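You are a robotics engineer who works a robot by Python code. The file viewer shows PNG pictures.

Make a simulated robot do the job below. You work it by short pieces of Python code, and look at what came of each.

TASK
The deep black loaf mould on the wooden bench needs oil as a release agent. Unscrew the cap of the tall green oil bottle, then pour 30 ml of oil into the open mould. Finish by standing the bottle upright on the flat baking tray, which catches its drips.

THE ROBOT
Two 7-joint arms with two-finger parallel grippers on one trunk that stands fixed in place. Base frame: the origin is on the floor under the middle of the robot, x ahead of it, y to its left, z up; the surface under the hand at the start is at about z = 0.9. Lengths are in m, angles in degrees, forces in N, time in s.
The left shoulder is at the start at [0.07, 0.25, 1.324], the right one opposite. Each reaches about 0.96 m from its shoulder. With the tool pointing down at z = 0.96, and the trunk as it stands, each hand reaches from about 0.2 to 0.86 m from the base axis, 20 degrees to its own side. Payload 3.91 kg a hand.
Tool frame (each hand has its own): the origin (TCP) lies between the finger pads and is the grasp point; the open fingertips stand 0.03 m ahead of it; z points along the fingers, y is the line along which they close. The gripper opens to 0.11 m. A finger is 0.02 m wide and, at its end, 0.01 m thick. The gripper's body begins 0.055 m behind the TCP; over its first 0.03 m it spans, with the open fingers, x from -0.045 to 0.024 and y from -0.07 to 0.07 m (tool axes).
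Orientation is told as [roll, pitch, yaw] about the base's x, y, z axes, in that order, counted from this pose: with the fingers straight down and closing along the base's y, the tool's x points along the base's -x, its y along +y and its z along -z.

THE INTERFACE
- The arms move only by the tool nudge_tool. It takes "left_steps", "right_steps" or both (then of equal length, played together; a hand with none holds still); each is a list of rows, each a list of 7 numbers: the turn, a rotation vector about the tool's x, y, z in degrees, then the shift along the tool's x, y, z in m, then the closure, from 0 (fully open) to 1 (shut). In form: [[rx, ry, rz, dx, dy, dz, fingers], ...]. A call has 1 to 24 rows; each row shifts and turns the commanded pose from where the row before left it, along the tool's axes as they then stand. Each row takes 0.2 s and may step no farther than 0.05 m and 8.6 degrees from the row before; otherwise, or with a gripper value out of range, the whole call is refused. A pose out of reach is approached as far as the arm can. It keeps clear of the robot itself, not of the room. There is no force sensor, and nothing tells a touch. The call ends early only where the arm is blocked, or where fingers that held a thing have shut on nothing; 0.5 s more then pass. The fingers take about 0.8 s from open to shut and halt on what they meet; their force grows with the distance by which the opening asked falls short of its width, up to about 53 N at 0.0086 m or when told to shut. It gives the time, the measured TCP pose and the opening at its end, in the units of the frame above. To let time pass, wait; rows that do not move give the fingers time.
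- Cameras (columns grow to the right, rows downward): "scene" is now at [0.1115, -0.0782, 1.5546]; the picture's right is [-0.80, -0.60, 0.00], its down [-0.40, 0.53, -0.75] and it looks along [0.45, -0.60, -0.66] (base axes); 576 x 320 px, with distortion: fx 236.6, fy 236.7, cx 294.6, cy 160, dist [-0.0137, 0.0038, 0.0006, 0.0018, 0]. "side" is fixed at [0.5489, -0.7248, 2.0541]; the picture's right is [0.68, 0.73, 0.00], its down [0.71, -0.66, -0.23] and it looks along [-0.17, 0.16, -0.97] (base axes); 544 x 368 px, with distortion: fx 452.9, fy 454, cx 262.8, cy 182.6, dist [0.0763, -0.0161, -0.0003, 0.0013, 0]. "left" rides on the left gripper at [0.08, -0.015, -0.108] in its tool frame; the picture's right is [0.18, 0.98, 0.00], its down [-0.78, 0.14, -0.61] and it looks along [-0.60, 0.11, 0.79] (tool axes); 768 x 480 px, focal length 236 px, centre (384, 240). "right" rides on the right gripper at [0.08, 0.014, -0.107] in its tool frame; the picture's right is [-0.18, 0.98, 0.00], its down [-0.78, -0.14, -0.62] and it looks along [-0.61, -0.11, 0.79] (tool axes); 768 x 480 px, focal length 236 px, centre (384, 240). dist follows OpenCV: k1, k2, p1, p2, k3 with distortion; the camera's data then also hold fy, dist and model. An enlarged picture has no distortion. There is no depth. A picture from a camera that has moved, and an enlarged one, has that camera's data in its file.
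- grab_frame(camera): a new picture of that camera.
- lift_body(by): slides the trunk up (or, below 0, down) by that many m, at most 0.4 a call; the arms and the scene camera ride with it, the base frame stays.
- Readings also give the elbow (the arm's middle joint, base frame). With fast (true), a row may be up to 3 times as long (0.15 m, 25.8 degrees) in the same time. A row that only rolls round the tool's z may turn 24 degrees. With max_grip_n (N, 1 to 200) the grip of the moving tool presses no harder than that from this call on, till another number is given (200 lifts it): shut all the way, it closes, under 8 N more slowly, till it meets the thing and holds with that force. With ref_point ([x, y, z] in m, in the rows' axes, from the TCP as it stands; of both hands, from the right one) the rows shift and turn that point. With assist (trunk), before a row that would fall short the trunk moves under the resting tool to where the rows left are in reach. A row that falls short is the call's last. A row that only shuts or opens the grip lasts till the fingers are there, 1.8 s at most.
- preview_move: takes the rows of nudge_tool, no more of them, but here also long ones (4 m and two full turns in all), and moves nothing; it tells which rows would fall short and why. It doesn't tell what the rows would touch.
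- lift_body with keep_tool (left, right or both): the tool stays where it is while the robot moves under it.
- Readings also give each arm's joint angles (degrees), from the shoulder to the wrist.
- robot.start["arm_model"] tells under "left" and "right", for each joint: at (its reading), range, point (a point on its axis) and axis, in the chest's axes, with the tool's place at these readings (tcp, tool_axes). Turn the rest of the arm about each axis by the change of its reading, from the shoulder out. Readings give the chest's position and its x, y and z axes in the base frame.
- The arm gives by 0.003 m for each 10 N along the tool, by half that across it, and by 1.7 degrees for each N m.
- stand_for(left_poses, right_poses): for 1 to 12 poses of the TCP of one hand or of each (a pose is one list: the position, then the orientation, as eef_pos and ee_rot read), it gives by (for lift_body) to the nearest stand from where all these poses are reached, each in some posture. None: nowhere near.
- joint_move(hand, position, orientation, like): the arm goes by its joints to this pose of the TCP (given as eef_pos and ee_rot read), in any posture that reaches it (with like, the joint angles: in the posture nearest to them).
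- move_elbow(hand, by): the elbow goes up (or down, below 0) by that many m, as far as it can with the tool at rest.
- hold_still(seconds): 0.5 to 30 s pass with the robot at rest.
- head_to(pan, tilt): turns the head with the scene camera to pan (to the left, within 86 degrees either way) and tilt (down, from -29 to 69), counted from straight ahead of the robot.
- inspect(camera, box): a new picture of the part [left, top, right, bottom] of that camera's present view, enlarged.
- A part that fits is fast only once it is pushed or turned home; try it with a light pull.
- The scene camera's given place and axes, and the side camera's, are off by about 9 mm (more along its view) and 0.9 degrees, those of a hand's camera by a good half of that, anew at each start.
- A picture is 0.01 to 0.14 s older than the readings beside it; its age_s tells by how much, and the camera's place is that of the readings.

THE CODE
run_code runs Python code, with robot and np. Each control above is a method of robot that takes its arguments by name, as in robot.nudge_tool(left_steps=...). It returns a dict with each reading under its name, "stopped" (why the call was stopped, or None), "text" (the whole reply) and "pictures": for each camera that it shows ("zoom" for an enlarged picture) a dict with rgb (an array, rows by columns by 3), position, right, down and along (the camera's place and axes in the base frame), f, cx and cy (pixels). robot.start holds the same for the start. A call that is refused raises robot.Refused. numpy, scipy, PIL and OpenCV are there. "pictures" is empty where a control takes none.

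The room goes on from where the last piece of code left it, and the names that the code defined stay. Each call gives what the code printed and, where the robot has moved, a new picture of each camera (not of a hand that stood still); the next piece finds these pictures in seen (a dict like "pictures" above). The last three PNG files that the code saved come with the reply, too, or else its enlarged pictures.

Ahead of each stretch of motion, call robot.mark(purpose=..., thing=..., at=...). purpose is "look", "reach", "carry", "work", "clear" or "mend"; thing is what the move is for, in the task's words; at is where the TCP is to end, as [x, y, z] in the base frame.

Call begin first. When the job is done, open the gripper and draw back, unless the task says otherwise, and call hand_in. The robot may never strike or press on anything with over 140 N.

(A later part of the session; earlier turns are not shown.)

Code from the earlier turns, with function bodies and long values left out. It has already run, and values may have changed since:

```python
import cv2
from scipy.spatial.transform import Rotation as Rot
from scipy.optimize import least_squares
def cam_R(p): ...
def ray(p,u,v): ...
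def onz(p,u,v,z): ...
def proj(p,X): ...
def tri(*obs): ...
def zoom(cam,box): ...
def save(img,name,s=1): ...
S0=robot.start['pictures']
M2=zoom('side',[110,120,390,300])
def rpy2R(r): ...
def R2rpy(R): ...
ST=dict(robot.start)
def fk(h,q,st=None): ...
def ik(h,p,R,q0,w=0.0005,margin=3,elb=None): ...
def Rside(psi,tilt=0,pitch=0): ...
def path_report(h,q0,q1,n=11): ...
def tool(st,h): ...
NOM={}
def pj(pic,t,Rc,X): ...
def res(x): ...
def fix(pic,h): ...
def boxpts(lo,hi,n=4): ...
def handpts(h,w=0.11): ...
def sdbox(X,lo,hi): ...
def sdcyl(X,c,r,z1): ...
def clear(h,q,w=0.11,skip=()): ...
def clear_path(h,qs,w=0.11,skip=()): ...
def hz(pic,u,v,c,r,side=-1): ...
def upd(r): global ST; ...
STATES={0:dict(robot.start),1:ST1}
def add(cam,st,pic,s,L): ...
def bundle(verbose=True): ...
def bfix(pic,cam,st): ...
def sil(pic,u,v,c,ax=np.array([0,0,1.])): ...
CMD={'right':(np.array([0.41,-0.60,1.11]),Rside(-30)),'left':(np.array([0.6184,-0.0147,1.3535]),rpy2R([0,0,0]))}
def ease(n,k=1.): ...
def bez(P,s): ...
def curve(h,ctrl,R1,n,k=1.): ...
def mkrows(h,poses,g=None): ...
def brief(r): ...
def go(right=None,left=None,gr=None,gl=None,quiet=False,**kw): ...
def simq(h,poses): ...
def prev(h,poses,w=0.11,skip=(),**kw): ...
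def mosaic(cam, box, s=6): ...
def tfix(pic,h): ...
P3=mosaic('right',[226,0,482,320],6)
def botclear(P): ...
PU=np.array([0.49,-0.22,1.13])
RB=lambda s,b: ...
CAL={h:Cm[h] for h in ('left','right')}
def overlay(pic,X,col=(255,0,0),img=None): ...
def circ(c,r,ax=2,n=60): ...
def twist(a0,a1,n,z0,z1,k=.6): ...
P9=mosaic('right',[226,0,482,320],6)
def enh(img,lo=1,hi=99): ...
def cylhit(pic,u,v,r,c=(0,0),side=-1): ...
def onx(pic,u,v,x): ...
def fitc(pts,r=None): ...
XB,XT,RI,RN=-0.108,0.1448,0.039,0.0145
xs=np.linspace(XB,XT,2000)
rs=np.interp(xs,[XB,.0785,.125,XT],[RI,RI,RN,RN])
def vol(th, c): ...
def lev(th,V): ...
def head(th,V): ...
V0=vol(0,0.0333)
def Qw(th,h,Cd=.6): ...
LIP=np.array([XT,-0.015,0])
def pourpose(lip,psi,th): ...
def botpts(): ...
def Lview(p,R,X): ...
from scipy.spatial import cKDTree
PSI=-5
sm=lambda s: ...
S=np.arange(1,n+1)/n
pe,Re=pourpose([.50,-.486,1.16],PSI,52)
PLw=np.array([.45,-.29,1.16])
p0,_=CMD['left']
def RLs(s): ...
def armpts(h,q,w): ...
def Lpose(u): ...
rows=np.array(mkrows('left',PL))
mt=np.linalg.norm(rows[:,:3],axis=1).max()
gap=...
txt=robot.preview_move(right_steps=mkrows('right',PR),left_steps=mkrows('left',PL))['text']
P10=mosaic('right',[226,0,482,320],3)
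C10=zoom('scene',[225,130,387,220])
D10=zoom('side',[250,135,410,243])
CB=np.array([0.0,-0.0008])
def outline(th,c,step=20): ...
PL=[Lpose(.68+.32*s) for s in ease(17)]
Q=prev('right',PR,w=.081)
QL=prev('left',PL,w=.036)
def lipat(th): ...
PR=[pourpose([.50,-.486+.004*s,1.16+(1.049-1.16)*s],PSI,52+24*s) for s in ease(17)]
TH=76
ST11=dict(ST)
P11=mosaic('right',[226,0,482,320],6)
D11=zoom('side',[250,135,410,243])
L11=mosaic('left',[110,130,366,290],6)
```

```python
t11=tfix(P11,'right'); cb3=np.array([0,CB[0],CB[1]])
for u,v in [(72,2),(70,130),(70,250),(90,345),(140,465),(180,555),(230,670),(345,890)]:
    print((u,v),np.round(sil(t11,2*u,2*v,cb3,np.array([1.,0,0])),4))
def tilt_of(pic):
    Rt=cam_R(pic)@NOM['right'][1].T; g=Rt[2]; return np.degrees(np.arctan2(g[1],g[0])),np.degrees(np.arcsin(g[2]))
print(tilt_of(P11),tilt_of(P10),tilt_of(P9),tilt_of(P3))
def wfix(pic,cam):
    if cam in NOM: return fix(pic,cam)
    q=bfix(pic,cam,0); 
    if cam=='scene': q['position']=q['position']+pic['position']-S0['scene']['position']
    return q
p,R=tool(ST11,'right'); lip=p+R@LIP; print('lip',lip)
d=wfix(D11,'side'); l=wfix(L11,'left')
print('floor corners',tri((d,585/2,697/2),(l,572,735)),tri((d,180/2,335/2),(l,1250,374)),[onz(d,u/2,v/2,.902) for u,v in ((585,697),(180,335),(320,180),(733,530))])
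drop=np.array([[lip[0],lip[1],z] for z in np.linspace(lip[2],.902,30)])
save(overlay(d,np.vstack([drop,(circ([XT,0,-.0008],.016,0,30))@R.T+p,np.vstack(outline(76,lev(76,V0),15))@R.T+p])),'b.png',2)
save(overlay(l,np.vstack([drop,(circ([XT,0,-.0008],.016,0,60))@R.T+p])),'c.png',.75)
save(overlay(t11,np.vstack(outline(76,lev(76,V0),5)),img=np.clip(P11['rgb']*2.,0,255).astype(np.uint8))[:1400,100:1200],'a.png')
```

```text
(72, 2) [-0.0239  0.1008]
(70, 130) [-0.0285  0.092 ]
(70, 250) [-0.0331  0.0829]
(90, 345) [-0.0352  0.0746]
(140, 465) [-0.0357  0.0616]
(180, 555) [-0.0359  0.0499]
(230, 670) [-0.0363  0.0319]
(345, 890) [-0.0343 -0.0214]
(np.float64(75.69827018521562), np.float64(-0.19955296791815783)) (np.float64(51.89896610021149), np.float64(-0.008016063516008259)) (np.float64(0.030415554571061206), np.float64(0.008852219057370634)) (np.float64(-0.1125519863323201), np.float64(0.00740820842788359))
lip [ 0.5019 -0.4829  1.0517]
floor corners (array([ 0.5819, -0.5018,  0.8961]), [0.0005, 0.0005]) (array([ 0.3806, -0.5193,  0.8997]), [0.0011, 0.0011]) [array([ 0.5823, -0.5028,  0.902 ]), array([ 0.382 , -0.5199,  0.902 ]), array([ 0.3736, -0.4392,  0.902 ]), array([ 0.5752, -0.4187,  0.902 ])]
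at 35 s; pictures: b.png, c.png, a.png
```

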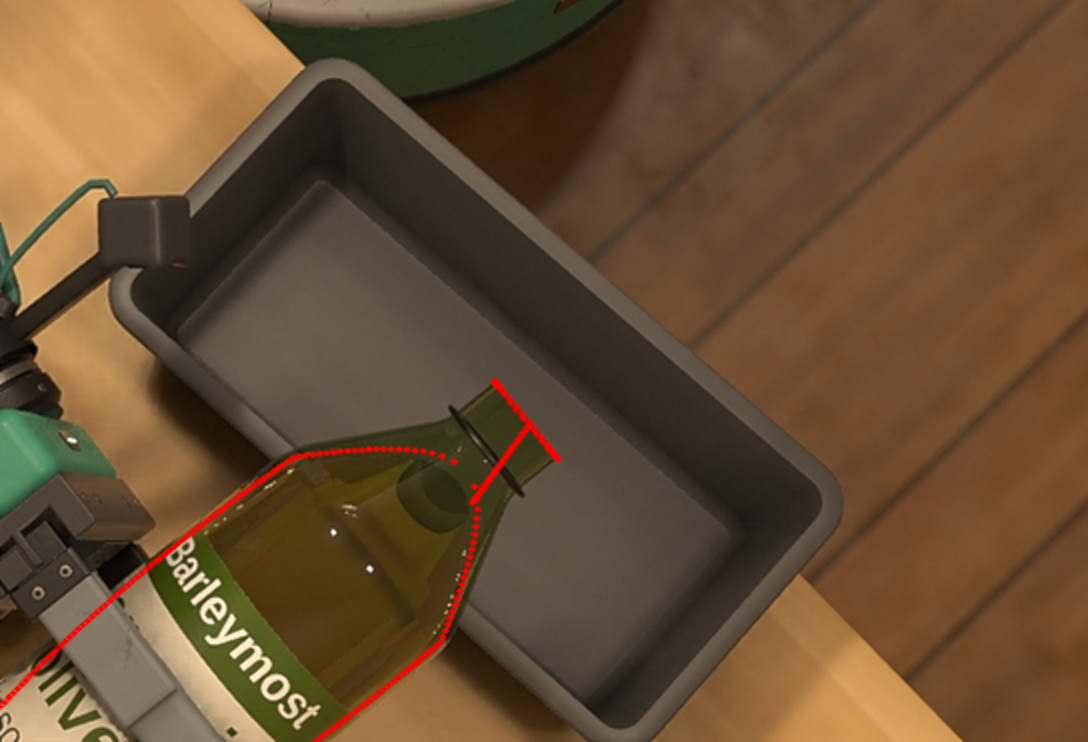

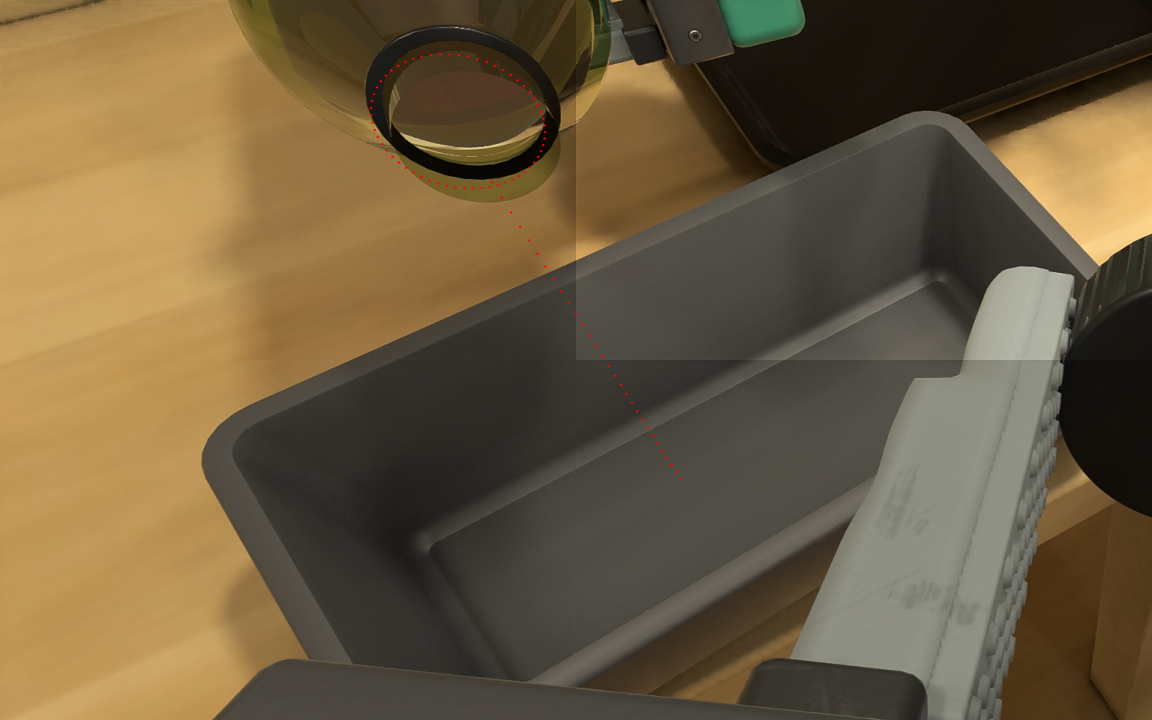

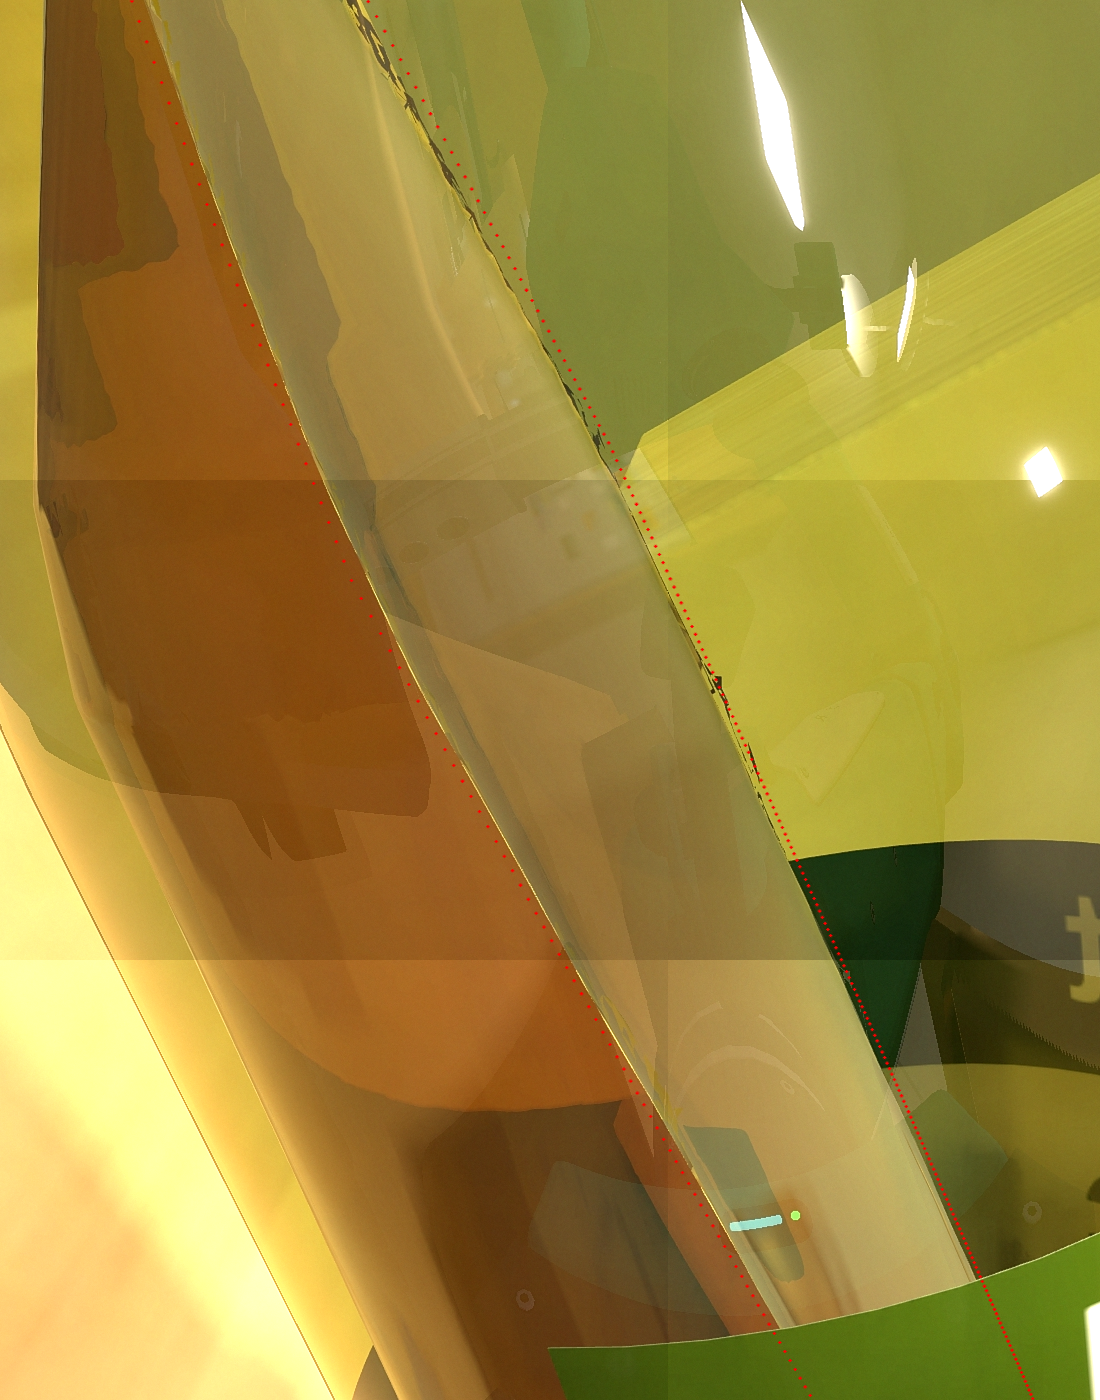

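```python
import time
from scipy.ndimage import map_coordinates, gaussian_filter1d
GBOX=[270,104,462,224]
def gauge(pic,Vg=None,draw=False,span=0.003):
    Vg=V0 if Vg is None else Vg
    th,ro=tilt_of(pic); c0=lev(th,Vg); t=np.radians(th); img=pic['rgb'].astype(np.float32); tc,Rc=CAL['right']
    offs=np.arange(-span,span,0.00002); pts=[]; prof=[]
    for side,xr,ns in ((-1,(0.047,0.074),5),(1,(0.004,0.040),5)):
        x=np.linspace(*xr,ns*24); y=(c0+offs[:,None]-x[None]*np.cos(t))/np.sin(t); z=side*np.sqrt(RI**2-y**2)
        X=np.stack([np.broadcast_to(x,y.shape),y+CB[0],z+CB[1]],-1); uv=pj(pic,tc,Rc,X.reshape(-1,3)).reshape(*y.shape,2).astype(np.float32)
        s=cv2.remap(img,uv[...,0],uv[...,1],cv2.INTER_LINEAR)
        f=np.log(s[...,1]+4) if side<0 else -np.log(s[...,0]+4)
        g=gaussian_filter1d(f,3 if side<0 else 6,axis=0,order=1)
        g=g.reshape(len(offs),ns,24); gs=np.median(g,2)
        k0=np.argmax(gaussian_filter1d(np.clip(gs,0,None),3,axis=0).prod(1))
        prof.append(s)
        for j in range(ns):
            a=max(k0-10,1);k=a+np.argmax(gs[a:k0+11,j]); pts.append(X[k,j*24+12]-[0,CB[0],CB[1]])
    pts=np.array(pts)
    def nrm(a,b): a,b=np.radians([a,b]); return np.array([np.cos(a)*np.cos(b),np.sin(a)*np.cos(b),np.sin(b)])
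    cf=np.median(pts[:5]@nrm(th,0)); cbk=np.median(pts[5:]@nrm(th,0))
    s=least_squares(lambda v:(pts@nrm(v[0],v[1])-v[2]*1e-3)/np.r_[[2e-5]*5,[4e-5]*5],[th,ro,c0*1e3],loss='soft_l1')
    out=dict(th=th,ro=ro,V=vol(th,(cf+cbk)/2),Vf=vol(th,cf),Vb=vol(th,cbk),thfit=s.x[0],rofit=s.x[1],Vfit=vol(s.x[0],s.x[2]*1e-3),rms=s.fun.std())
    if draw: return out,overlay(tfix(pic,'right'),pts+[0,CB[0],CB[1]]),prof
    return out
fmt=lambda o:' '.join(f'{k}={v:.2f}' for k,v in o.items())
t0=time.time();G11=zoom('right',GBOX);t1=time.time();o,im,pf=gauge(G11,draw=True);print(fmt(o),t1-t0,time.time()-t1)
print(fmt(gauge(P11)))
save(im,'a.png',1.5); save(np.clip(np.hstack(pf)*2,0,255).astype(np.uint8),'b.png',2)
```

```text
th=75.70 ro=-0.20 V=675.45 Vf=684.35 Vb=666.45 thfit=75.80 rofit=0.89 Vfit=674.48 rms=1.12 1.1617481708526611 0.020378828048706055
th=75.70 ro=-0.20 V=675.31 Vf=684.35 Vb=666.16 thfit=75.78 rofit=0.91 Vfit=674.60 rms=0.91
at 35 s; pictures: a.png, b.png
```

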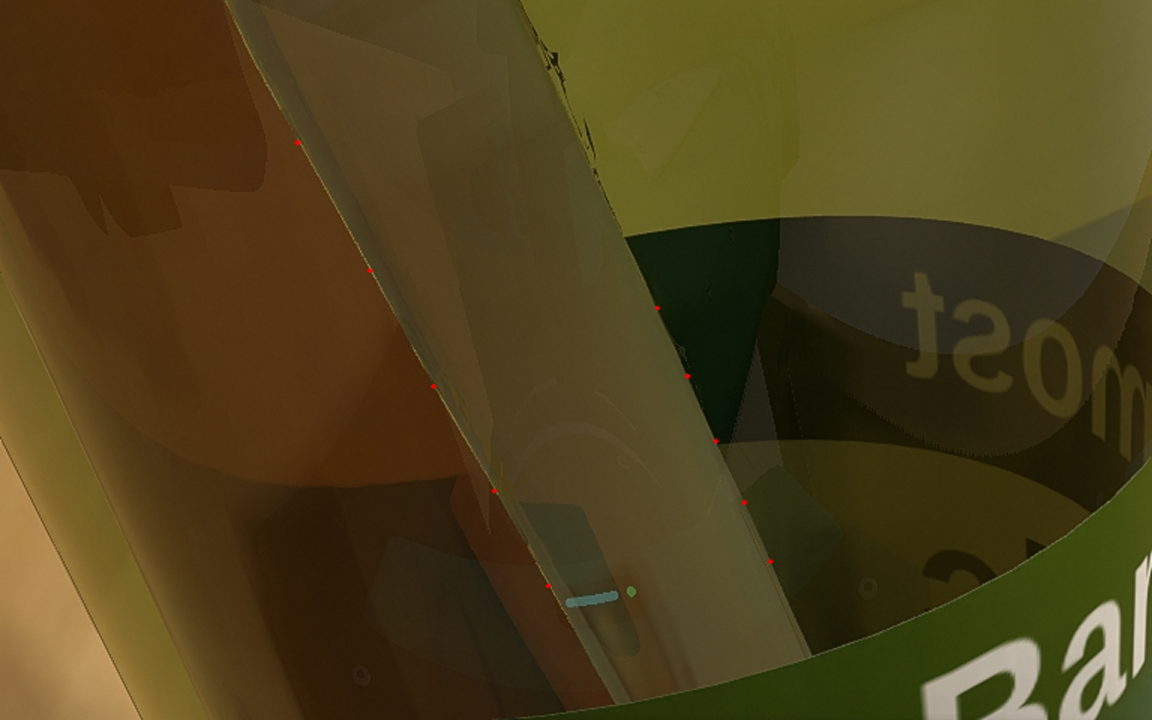

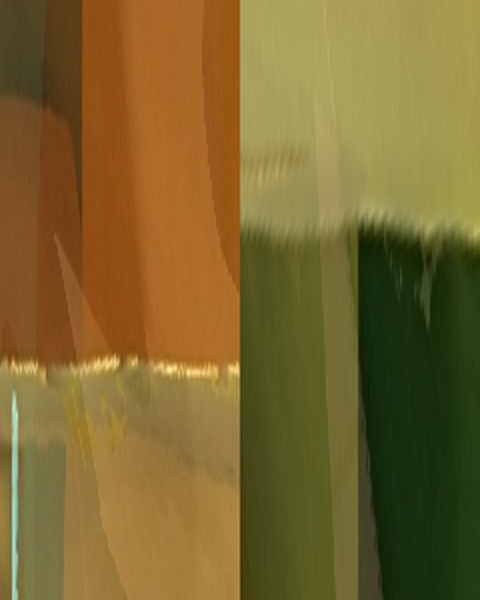

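```python
LOG=[]
def tilt_to(th,n,k=1.):
    global TH
    r=go(right=[pourpose(lipat(TH+(th-TH)*s),PSI,TH+(th-TH)*s) for s in ease(n,k)],quiet=True); TH=th; return r
def read(Vg=None,span=0.003):
    r=robot.inspect(camera='right',box=GBOX); g=r['pictures']['zoom']; o=gauge(g,Vg,span=span); LOG.append((ST['clock'],TH,o,g)); print(ST['clock'],round(TH,2),fmt(o)); return o
r=tilt_to(79,7); print(r['text'],r['pictures'].keys()); o=read()
L12=zoom('left',[160,120,288,200]); D12=zoom('side',[275,165,366,227]); print(fmt(gauge(zoom('right',GBOX))))
save(gauge(LOG[-1][3],draw=True)[1],'a.png');save(L12,'b.png',1.5);save(D12,'c.png',2)
```

```text
clock: 36.7
left_eef_pos: [0.4499, -0.2899, 1.1599]
left_ee_rot: [0.3, 65.9, 50.3]
left_gripper_width: 0.0363
left_joint angles: [66.8, -5.8, -72.0, 74.4, -61.8, 65.8, -63.6]
left_elbow: [0.436, 0.1934, 1.1752]
right_eef_pos: [0.487, -0.6259, 1.0285]
right_ee_rot: [89.9, 11.2, -95.0]
right_gripper_width: 0.0806
right_joint angles: [4.9, 93.2, -58.9, 102.7, -75.4, -56.2, -94.4]
right_elbow: [0.0807, -0.6466, 1.3282]
right joints allow a turn about the tool's z of: [260.0, -70.0]
trunk travel left (down, up): [-0.759, 0.181]
chest position: [0.0052, -0.0038, 1.3246]
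chest axes: [[1.0, 0.0, -0.0036], [0.0, 1.0, 0.0035], [0.0036, -0.0035, 1.0]]
head pan, tilt: [-53.2, 40.9] dict_keys([])
36.7 79 th=78.78 ro=-0.14 V=676.83 Vf=684.21 Vb=669.42 thfit=78.34 rofit=0.91 Vfit=681.19 rms=1.78
th=78.79 ro=-0.14 V=676.52 Vf=683.60 Vb=669.42 thfit=78.82 rofit=0.65 Vfit=676.10 rms=1.82
at 37 s; pictures: scene, right, side, a.png, b.png, c.png
```

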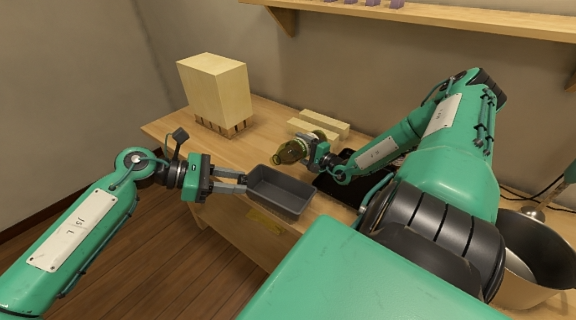

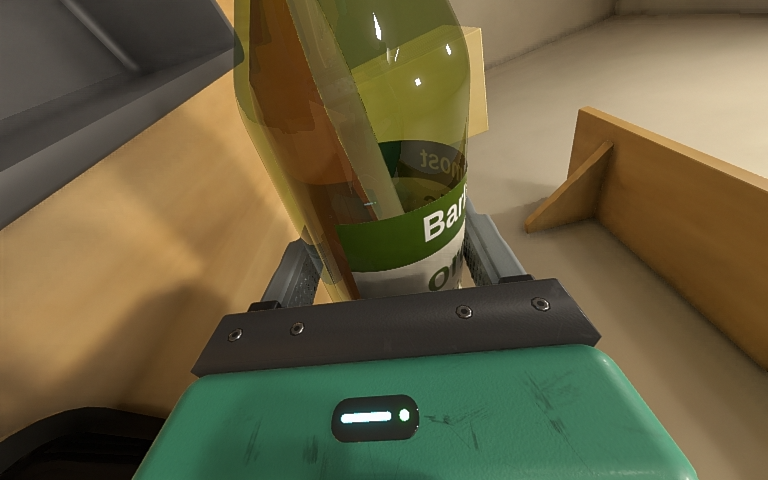

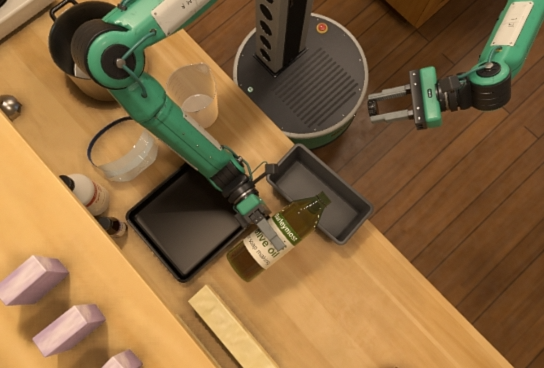

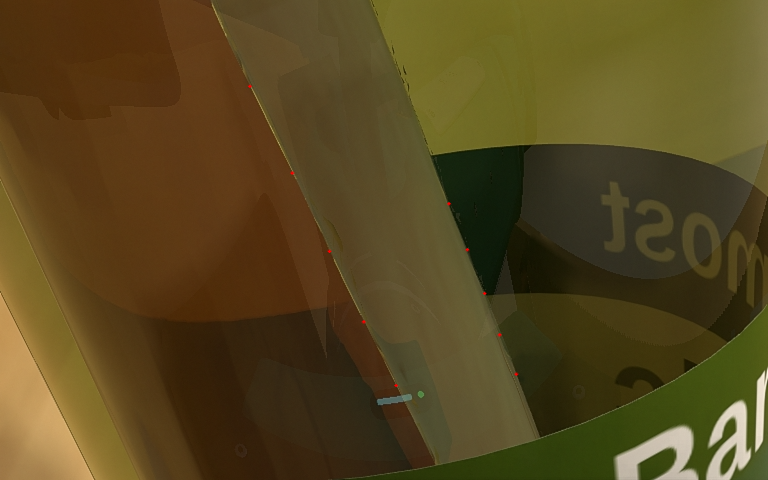

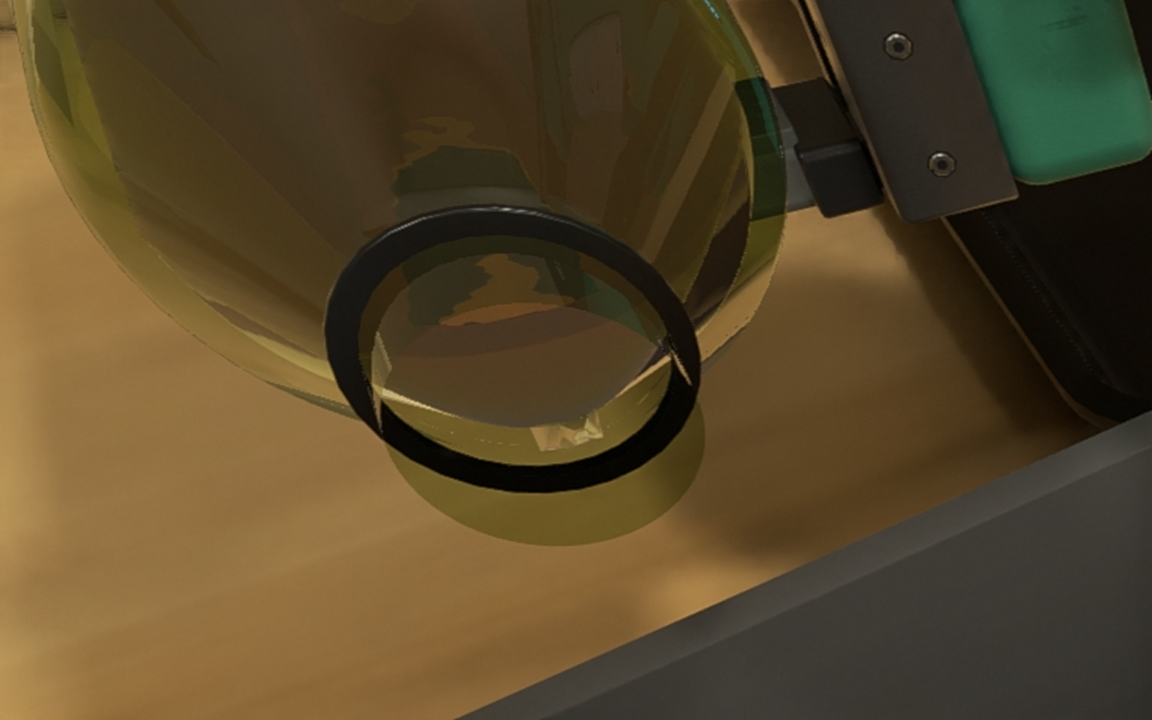

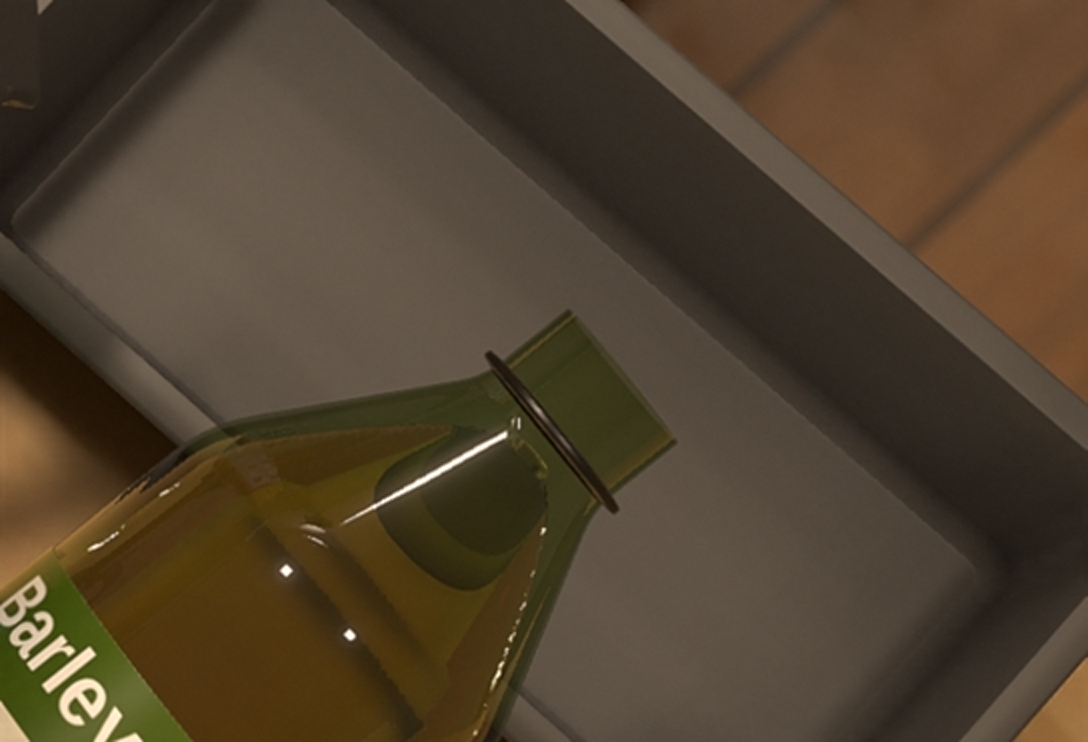

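```python
VREF=677.0; H=[]; LP=[]; V=VREF; why=''
try:
    tilt_to(80.5,4)
    for it in range(45):
        o=read(V); t=ST['clock']
        if abs(o['Vf']-o['Vb']-14)>10 or o['V']>V+5: 
            o=read(V)
            if abs(o['Vf']-o['Vb']-14)>10 or o['V']>V+5: why='gauge doubtful'; break
        V=o['V']; poured=VREF-V; H.append((t,poured,o['th']))
        h_=np.array(H[-3:]); Qn=max(np.polyfit(h_[:,0],h_[:,1],1)[0],0) if len(H)>1 else 0
        if poured+Qn*0.8>=29.5: why='reached'; break
        if poured>2.5 and len(LP)<3: LP.append(zoom('left',[130,135,322,275]))
        if TH>84.5: why='tilt limit'; break
        if poured<2.5: d=0.35
        elif poured<22: d=float(np.clip(0.05+0.12*(3.2-Qn),0,0.25))
        else: d=0.08 if Qn<1.5 else 0.
        tilt_to(TH+d,2,0)
finally:
    TH_end=TH; r=tilt_to(78.5,3,0)
print(why,TH_end,np.array(H).round(2))
o=read(V); print('poured',VREF-o['V'])
L13=mosaic('left',[110,130,366,290],6); D13=zoom('side',[250,135,410,243])
if LP: save(np.vstack([p['rgb'] for p in LP]),'a.png')
save(L13,'b.png',.75); save(D13,'c.png',2)
```

```text
38.6 80.5 th=80.40 ro=-0.27 V=680.05 Vf=697.82 Vb=662.19 thfit=80.94 rofit=1.38 Vfit=675.73 rms=2.64
38.6 80.5 th=80.38 ro=-0.26 V=677.64 Vf=681.50 Vb=673.79 thfit=80.61 rofit=0.25 Vfit=675.40 rms=0.94
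39.9 80.85 th=80.85 ro=-0.21 V=676.35 Vf=689.93 Vb=662.70 thfit=81.41 rofit=0.99 Vfit=671.07 rms=1.39
39.9 80.85 th=80.82 ro=-0.20 V=676.35 Vf=677.97 Vb=674.73 thfit=80.70 rofit=0.21 Vfit=677.44 rms=1.03
gauge doubtful 80.85 [[38.6  -0.64 80.38]]
41.3 78.5 th=78.59 ro=-0.34 V=675.19 Vf=683.16 Vb=667.19 thfit=78.56 rofit=0.78 Vfit=675.36 rms=1.11
poured 1.8119428484518494
at 42 s; pictures: scene, side, b.png, c.png
```

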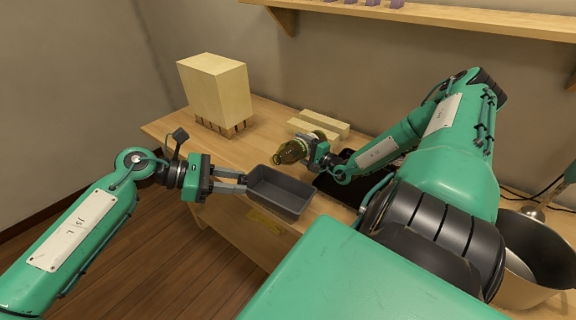

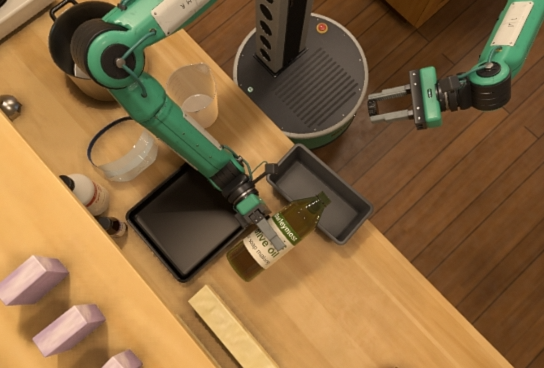

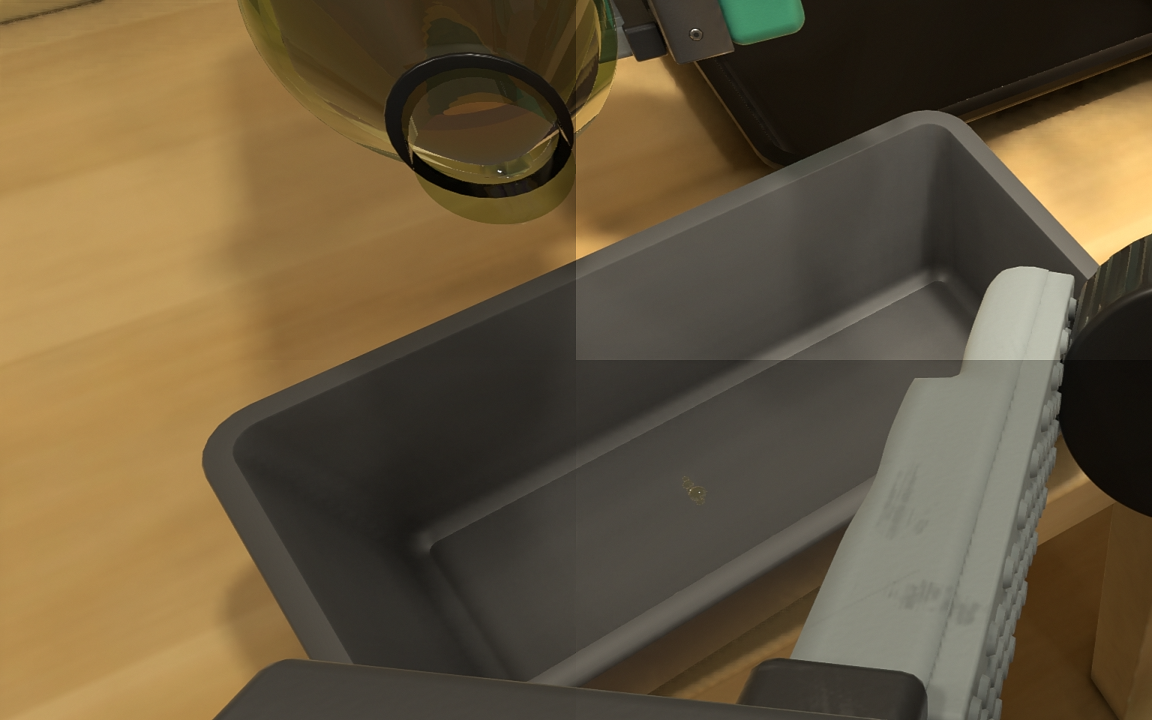

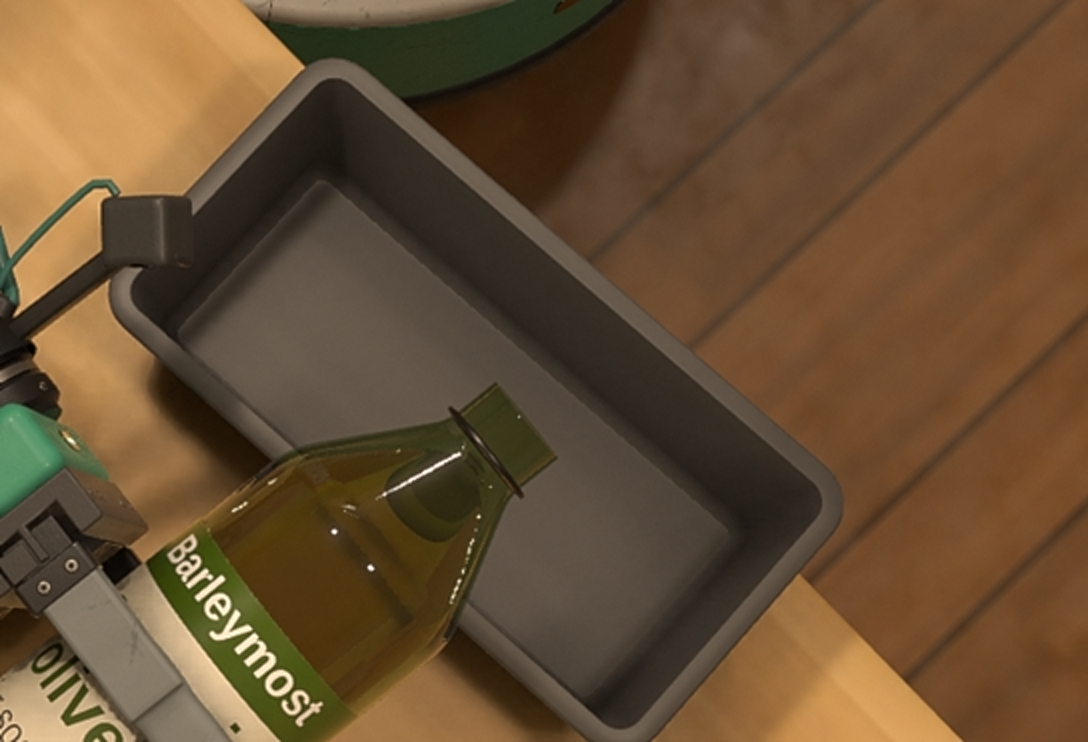

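```python
o=read(676); VREF=676.4; H=[]; LP=[]; V=VREF; why=''
try:
    tilt_to(81.4,8)
    for it in range(40):
        o=read(V); t=ST['clock']
        if abs(o['Vf']-o['Vb']-14)>45 or o['V']>V+8: 
            o=read(V)
            if abs(o['Vf']-o['Vb']-14)>45 or o['V']>V+8: why='gauge doubtful'; break
        V=o['V']; poured=VREF-V; H.append((t,poured,o['th']))
        h_=np.array(H[-4:]); Qn=max(np.polyfit(h_[:,0],h_[:,1],1)[0],0) if len(H)>1 else 0
        if poured+Qn*1.1>=30: why='reached'; break
        if 3<poured<16 and len(LP)<3: LP.append(zoom('left',[130,135,322,275]))
        if TH>85.5: why='tilt limit'; break
        if poured<21: d=float(np.clip(0.06+0.10*(2.6-Qn),0,0.3))
        else: d=0.12 if Qn<1.5 else (0.04 if Qn<2.5 else 0.)
        tilt_to(TH+d,2,0)
finally:
    TH_end=TH; r=tilt_to(78.5,4,0)
print(why,TH_end,np.array(H).round(2))
o=read(V); print('poured',VREF-o['V'])
L14=mosaic('left',[110,130,366,290],6); D14=zoom('side',[250,135,410,243])
o=read(V); print('poured',VREF-o['V'])
if LP: save(np.vstack([p['rgb'] for p in LP]),'a.png')
save(L14,'b.png',.75); save(D14,'c.png',2)
```

```text
41.3 78.5 th=78.58 ro=-0.33 V=675.39 Vf=680.29 Vb=670.47 thfit=78.80 rofit=0.34 Vfit=673.39 rms=1.30
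43.5 81.4 th=81.30 ro=-0.21 V=675.75 Vf=683.90 Vb=667.57 thfit=81.15 rofit=0.81 Vfit=677.10 rms=1.64
44.5 81.7 th=81.34 ro=-0.17 V=677.05 Vf=683.25 Vb=670.84 thfit=81.22 rofit=0.61 Vfit=677.88 rms=1.07
45.2 82.0 th=81.86 ro=-0.34 V=675.57 Vf=682.97 Vb=668.16 thfit=81.73 rofit=0.71 Vfit=676.90 rms=1.81
45.9 82.3 th=82.05 ro=-0.02 V=673.43 Vf=680.85 Vb=665.99 thfit=82.06 rofit=0.67 Vfit=673.32 rms=1.09
46.6 82.52 th=82.49 ro=-0.17 V=671.60 Vf=673.43 Vb=669.77 thfit=82.46 rofit=0.19 Vfit=671.75 rms=1.25
47.4 82.58 th=82.48 ro=-0.17 V=669.44 Vf=678.23 Vb=660.62 thfit=82.38 rofit=0.82 Vfit=670.52 rms=2.01
48.3 82.62 th=82.48 ro=-0.17 V=662.12 Vf=669.77 Vb=654.45 thfit=82.37 rofit=0.74 Vfit=663.05 rms=2.45
49.1 82.62 th=82.48 ro=-0.17 V=658.45 Vf=664.79 Vb=652.11 thfit=82.41 rofit=0.58 Vfit=659.31 rms=1.80
49.8 82.62 th=82.48 ro=-0.17 V=657.12 Vf=663.79 Vb=650.44 thfit=82.47 rofit=0.60 Vfit=657.07 rms=1.80
50.7 82.62 th=82.48 ro=-0.17 V=655.45 Vf=662.12 Vb=648.77 thfit=82.49 rofit=0.58 Vfit=655.21 rms=1.77
51.4 82.67 th=82.48 ro=-0.17 V=654.12 Vf=660.79 Vb=647.43 thfit=82.48 rofit=0.58 Vfit=653.93 rms=1.88
52.1 82.71 th=82.48 ro=-0.17 V=652.78 Vf=659.12 Vb=646.43 thfit=82.61 rofit=0.51 Vfit=651.22 rms=1.85
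52.8 82.75 th=82.48 ro=-0.17 V=651.61 Vf=658.12 Vb=645.09 thfit=82.58 rofit=0.53 Vfit=650.39 rms=1.68
53.5 82.79 th=82.48 ro=-0.17 V=650.61 Vf=656.95 Vb=644.25 thfit=82.61 rofit=0.51 Vfit=649.13 rms=1.46
54.2 82.83 th=82.48 ro=-0.17 V=649.44 Vf=655.95 Vb=642.92 thfit=82.59 rofit=0.53 Vfit=648.22 rms=1.46
54.9 82.87 th=82.48 ro=-0.17 V=648.60 Vf=655.12 Vb=642.08 thfit=82.51 rofit=0.58 Vfit=648.27 rms=1.46
55.7 82.99 th=82.95 ro=-0.34 V=647.26 Vf=653.31 Vb=641.20 thfit=83.17 rofit=0.39 Vfit=645.12 rms=1.88
reached 82.99293879040891 [[43.5   0.65 81.3 ]
 [44.5  -0.65 81.34]
 [45.2   0.83 81.86]
 [45.9   2.97 82.05]
 [46.6   4.8  82.49]
 [47.4   6.96 82.48]
 [48.3  14.28 82.48]
 [49.1  17.95 82.48]
 [49.8  19.28 82.48]
 [50.7  20.95 82.48]
 [51.4  22.28 82.48]
 [52.1  23.62 82.48]
 [52.8  24.79 82.48]
 [53.5  25.79 82.48]
 [54.2  26.96 82.48]
 [54.9  27.8  82.48]
 [55.7  29.14 82.95]]
57.0 78.5 th=78.60 ro=-0.28 V=643.37 Vf=650.67 Vb=636.06 thfit=78.53 rofit=0.74 Vfit=644.00 rms=1.09
poured 33.02606109860085
57.0 78.5 th=78.61 ro=-0.28 V=644.31 Vf=653.77 Vb=634.81 thfit=78.69 rofit=0.85 Vfit=643.57 rms=1.87
poured 32.09393232346929
at 58 s; pictures: scene, side, a.png, b.png, c.png
```

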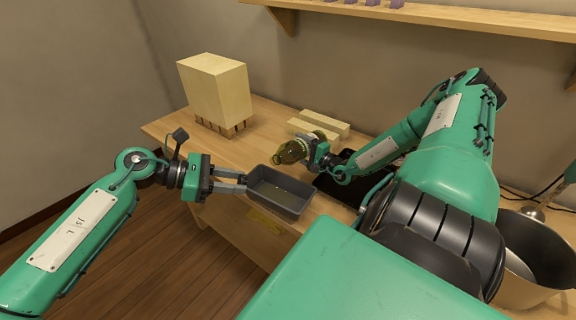

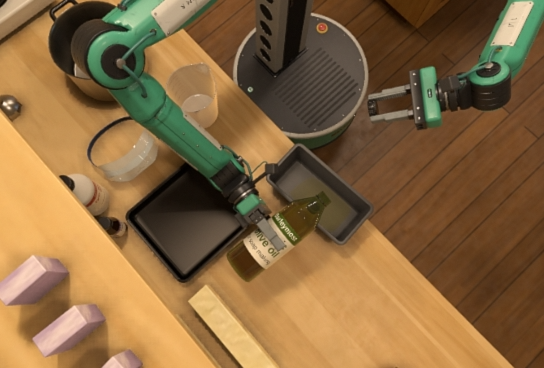

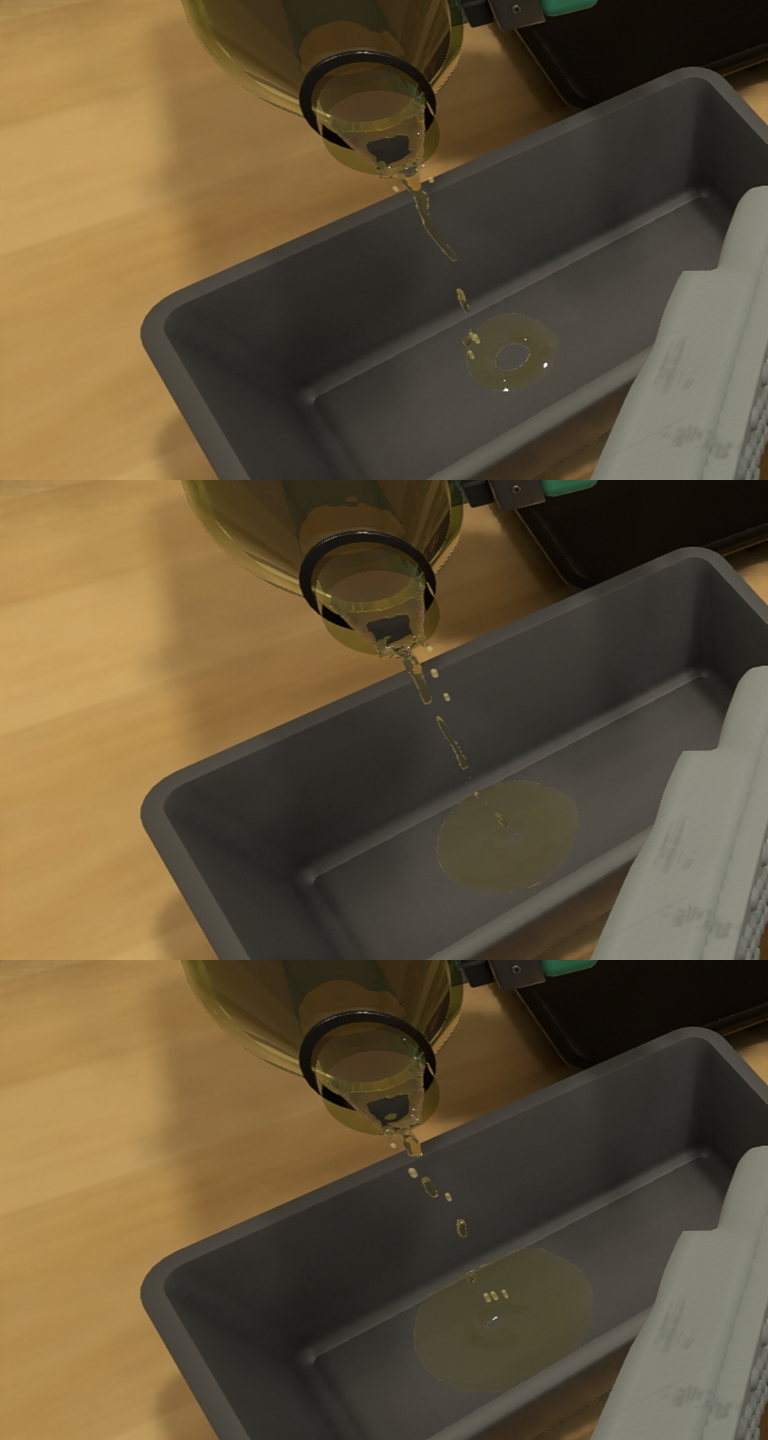

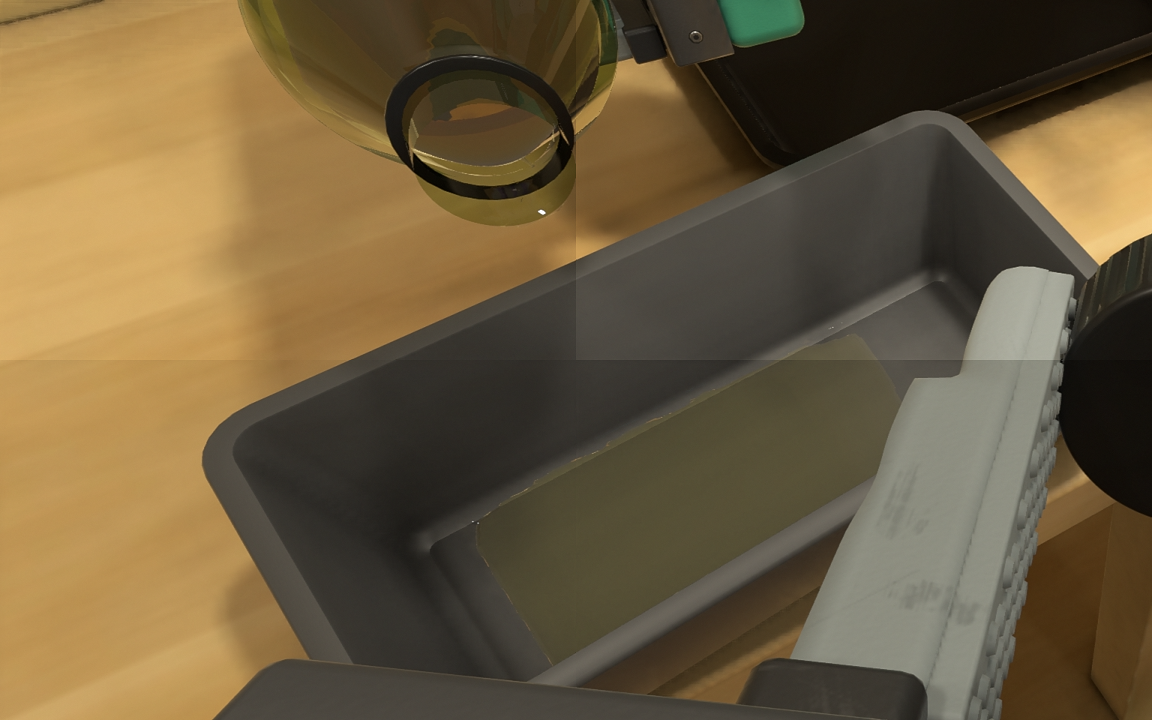

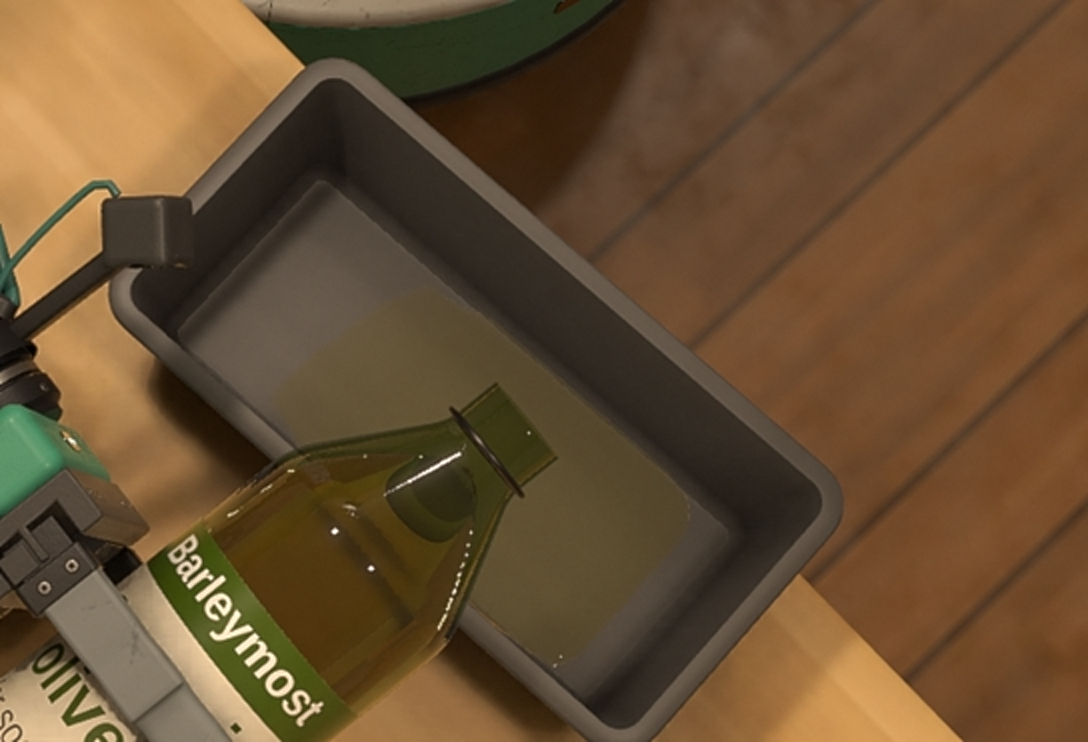

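```python
o=read(V)
print([onz(bfix(M2,'side',0),u/2,v/2,.903) for u,v in ((375,158),(568,365),(287,620),(98,400))])
p0r,_=CMD['right']
def traypath(xy,psi,n=24,zend=1.07):
    S=np.arange(1,n+1)/n; pe=np.r_[xy,zend]
    return [(bez([p0r,p0r+[0,0.02,.075],[.47,-.64,1.11],[xy[0]+.01,xy[1],1.11],pe],sm(s)),Rside(PSI+(psi-PSI)*sm((s-.2)/.8),78.5*(1-sm(s/.8)))) for s in S]
for xy,psi in (((.32,-.71),-65),((.32,-.71),-72),((.33,-.71),-60),((.31,-.715),-75),((.33,-.73),-65)):
    P=traypath(xy,psi); P2_=P+[(np.r_[xy,z],P[-1][1]) for z in (1.05,1.03,1.013)]
    Q=simq('right',P2_); print(xy,psi,Q[-1].round(0),fk('right',Q[-1])[2][3],clear_path('right',Q,.081)); print('    ',botclear(P))
```

```text
57.0 78.5 th=78.61 ro=-0.28 V=644.15 Vf=653.77 Vb=634.49 thfit=78.76 rofit=0.82 Vfit=642.95 rms=1.87
[array([ 0.2036, -0.6021,  0.903 ]), array([ 0.3945, -0.6012,  0.903 ]), array([ 0.3955, -0.8414,  0.903 ]), array([ 0.2062, -0.8413,  0.903 ])]
(0.32, -0.71) -65 [ 14.  93. -76. 114. -22. -98. -33.] [ 0.0757 -0.6519  1.325 ] {'bench': 0.047, 'mould': 0.031, 'tray': 0.02, 'jug': 0.0, 'jugh': 0.021, 'pot': 0.127, 'soap': 0.117, 'shelf': 0.115, 'block': 0.351, 'lav': 0.162}
     {'bench': 0.054, 'mould': 0.034, 'tray': 0.027, 'jug': 0.185, 'jugh': 0.162, 'pot': 0.304, 'soap': 0.074, 'shelf': 0.204, 'block': 0.338, 'lav': 0.185}
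(0.32, -0.71) -72 [  15.   91.  -74.  113.  -16. -102.  -36.] [ 0.0799 -0.6516  1.312 ] {'bench': 0.047, 'mould': 0.031, 'tray': 0.02, 'jug': 0.014, 'jugh': 0.033, 'pot': 0.135, 'soap': 0.112, 'shelf': 0.115, 'block': 0.351, 'lav': 0.162}
     {'bench': 0.054, 'mould': 0.034, 'tray': 0.027, 'jug': 0.185, 'jugh': 0.162, 'pot': 0.304, 'soap': 0.074, 'shelf': 0.204, 'block': 0.338, 'lav': 0.184}
(0.33, -0.71) -60 [ 13.  93. -76. 113. -26. -95. -33.] [ 0.0746 -0.6519  1.3296] {'bench': 0.047, 'mould': 0.031, 'tray': 0.02, 'jug': -0.002, 'jugh': 0.018, 'pot': 0.126, 'soap': 0.116, 'shelf': 0.115, 'block': 0.351, 'lav': 0.17}
     {'bench': 0.054, 'mould': 0.034, 'tray': 0.027, 'jug': 0.193, 'jugh': 0.171, 'pot': 0.314, 'soap': 0.074, 'shelf': 0.204, 'block': 0.338, 'lav': 0.191}
(0.31, -0.715) -75 [  15.   91.  -74.  113.  -13. -104.  -35.] [ 0.0796 -0.6517  1.313 ] {'bench': 0.047, 'mould': 0.031, 'tray': 0.02, 'jug': 0.014, 'jugh': 0.032, 'pot': 0.134, 'soap': 0.113, 'shelf': 0.115, 'block': 0.351, 'lav': 0.152}
     {'bench': 0.054, 'mould': 0.034, 'tray': 0.027, 'jug': 0.18, 'jugh': 0.155, 'pot': 0.295, 'soap': 0.074, 'shelf': 0.202, 'block': 0.338, 'lav': 0.174}
(0.33, -0.73) -65 [ 14.  93. -75. 111. -21. -95. -33.] [ 0.0757 -0.6519  1.3263] {'bench': 0.047, 'mould': 0.031, 'tray': 0.02, 'jug': 0.013, 'jugh': 0.022, 'pot': 0.131, 'soap': 0.096, 'shelf': 0.115, 'block': 0.351, 'lav': 0.156}
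     {'bench': 0.054, 'mould': 0.034, 'tray': 0.027, 'jug': 0.205, 'jugh': 0.18, 'pot': 0.318, 'soap': 0.074, 'shelf': 0.195, 'block': 0.338, 'lav': 0.177}
at 58 s; pictures: 210_zoom.png
```

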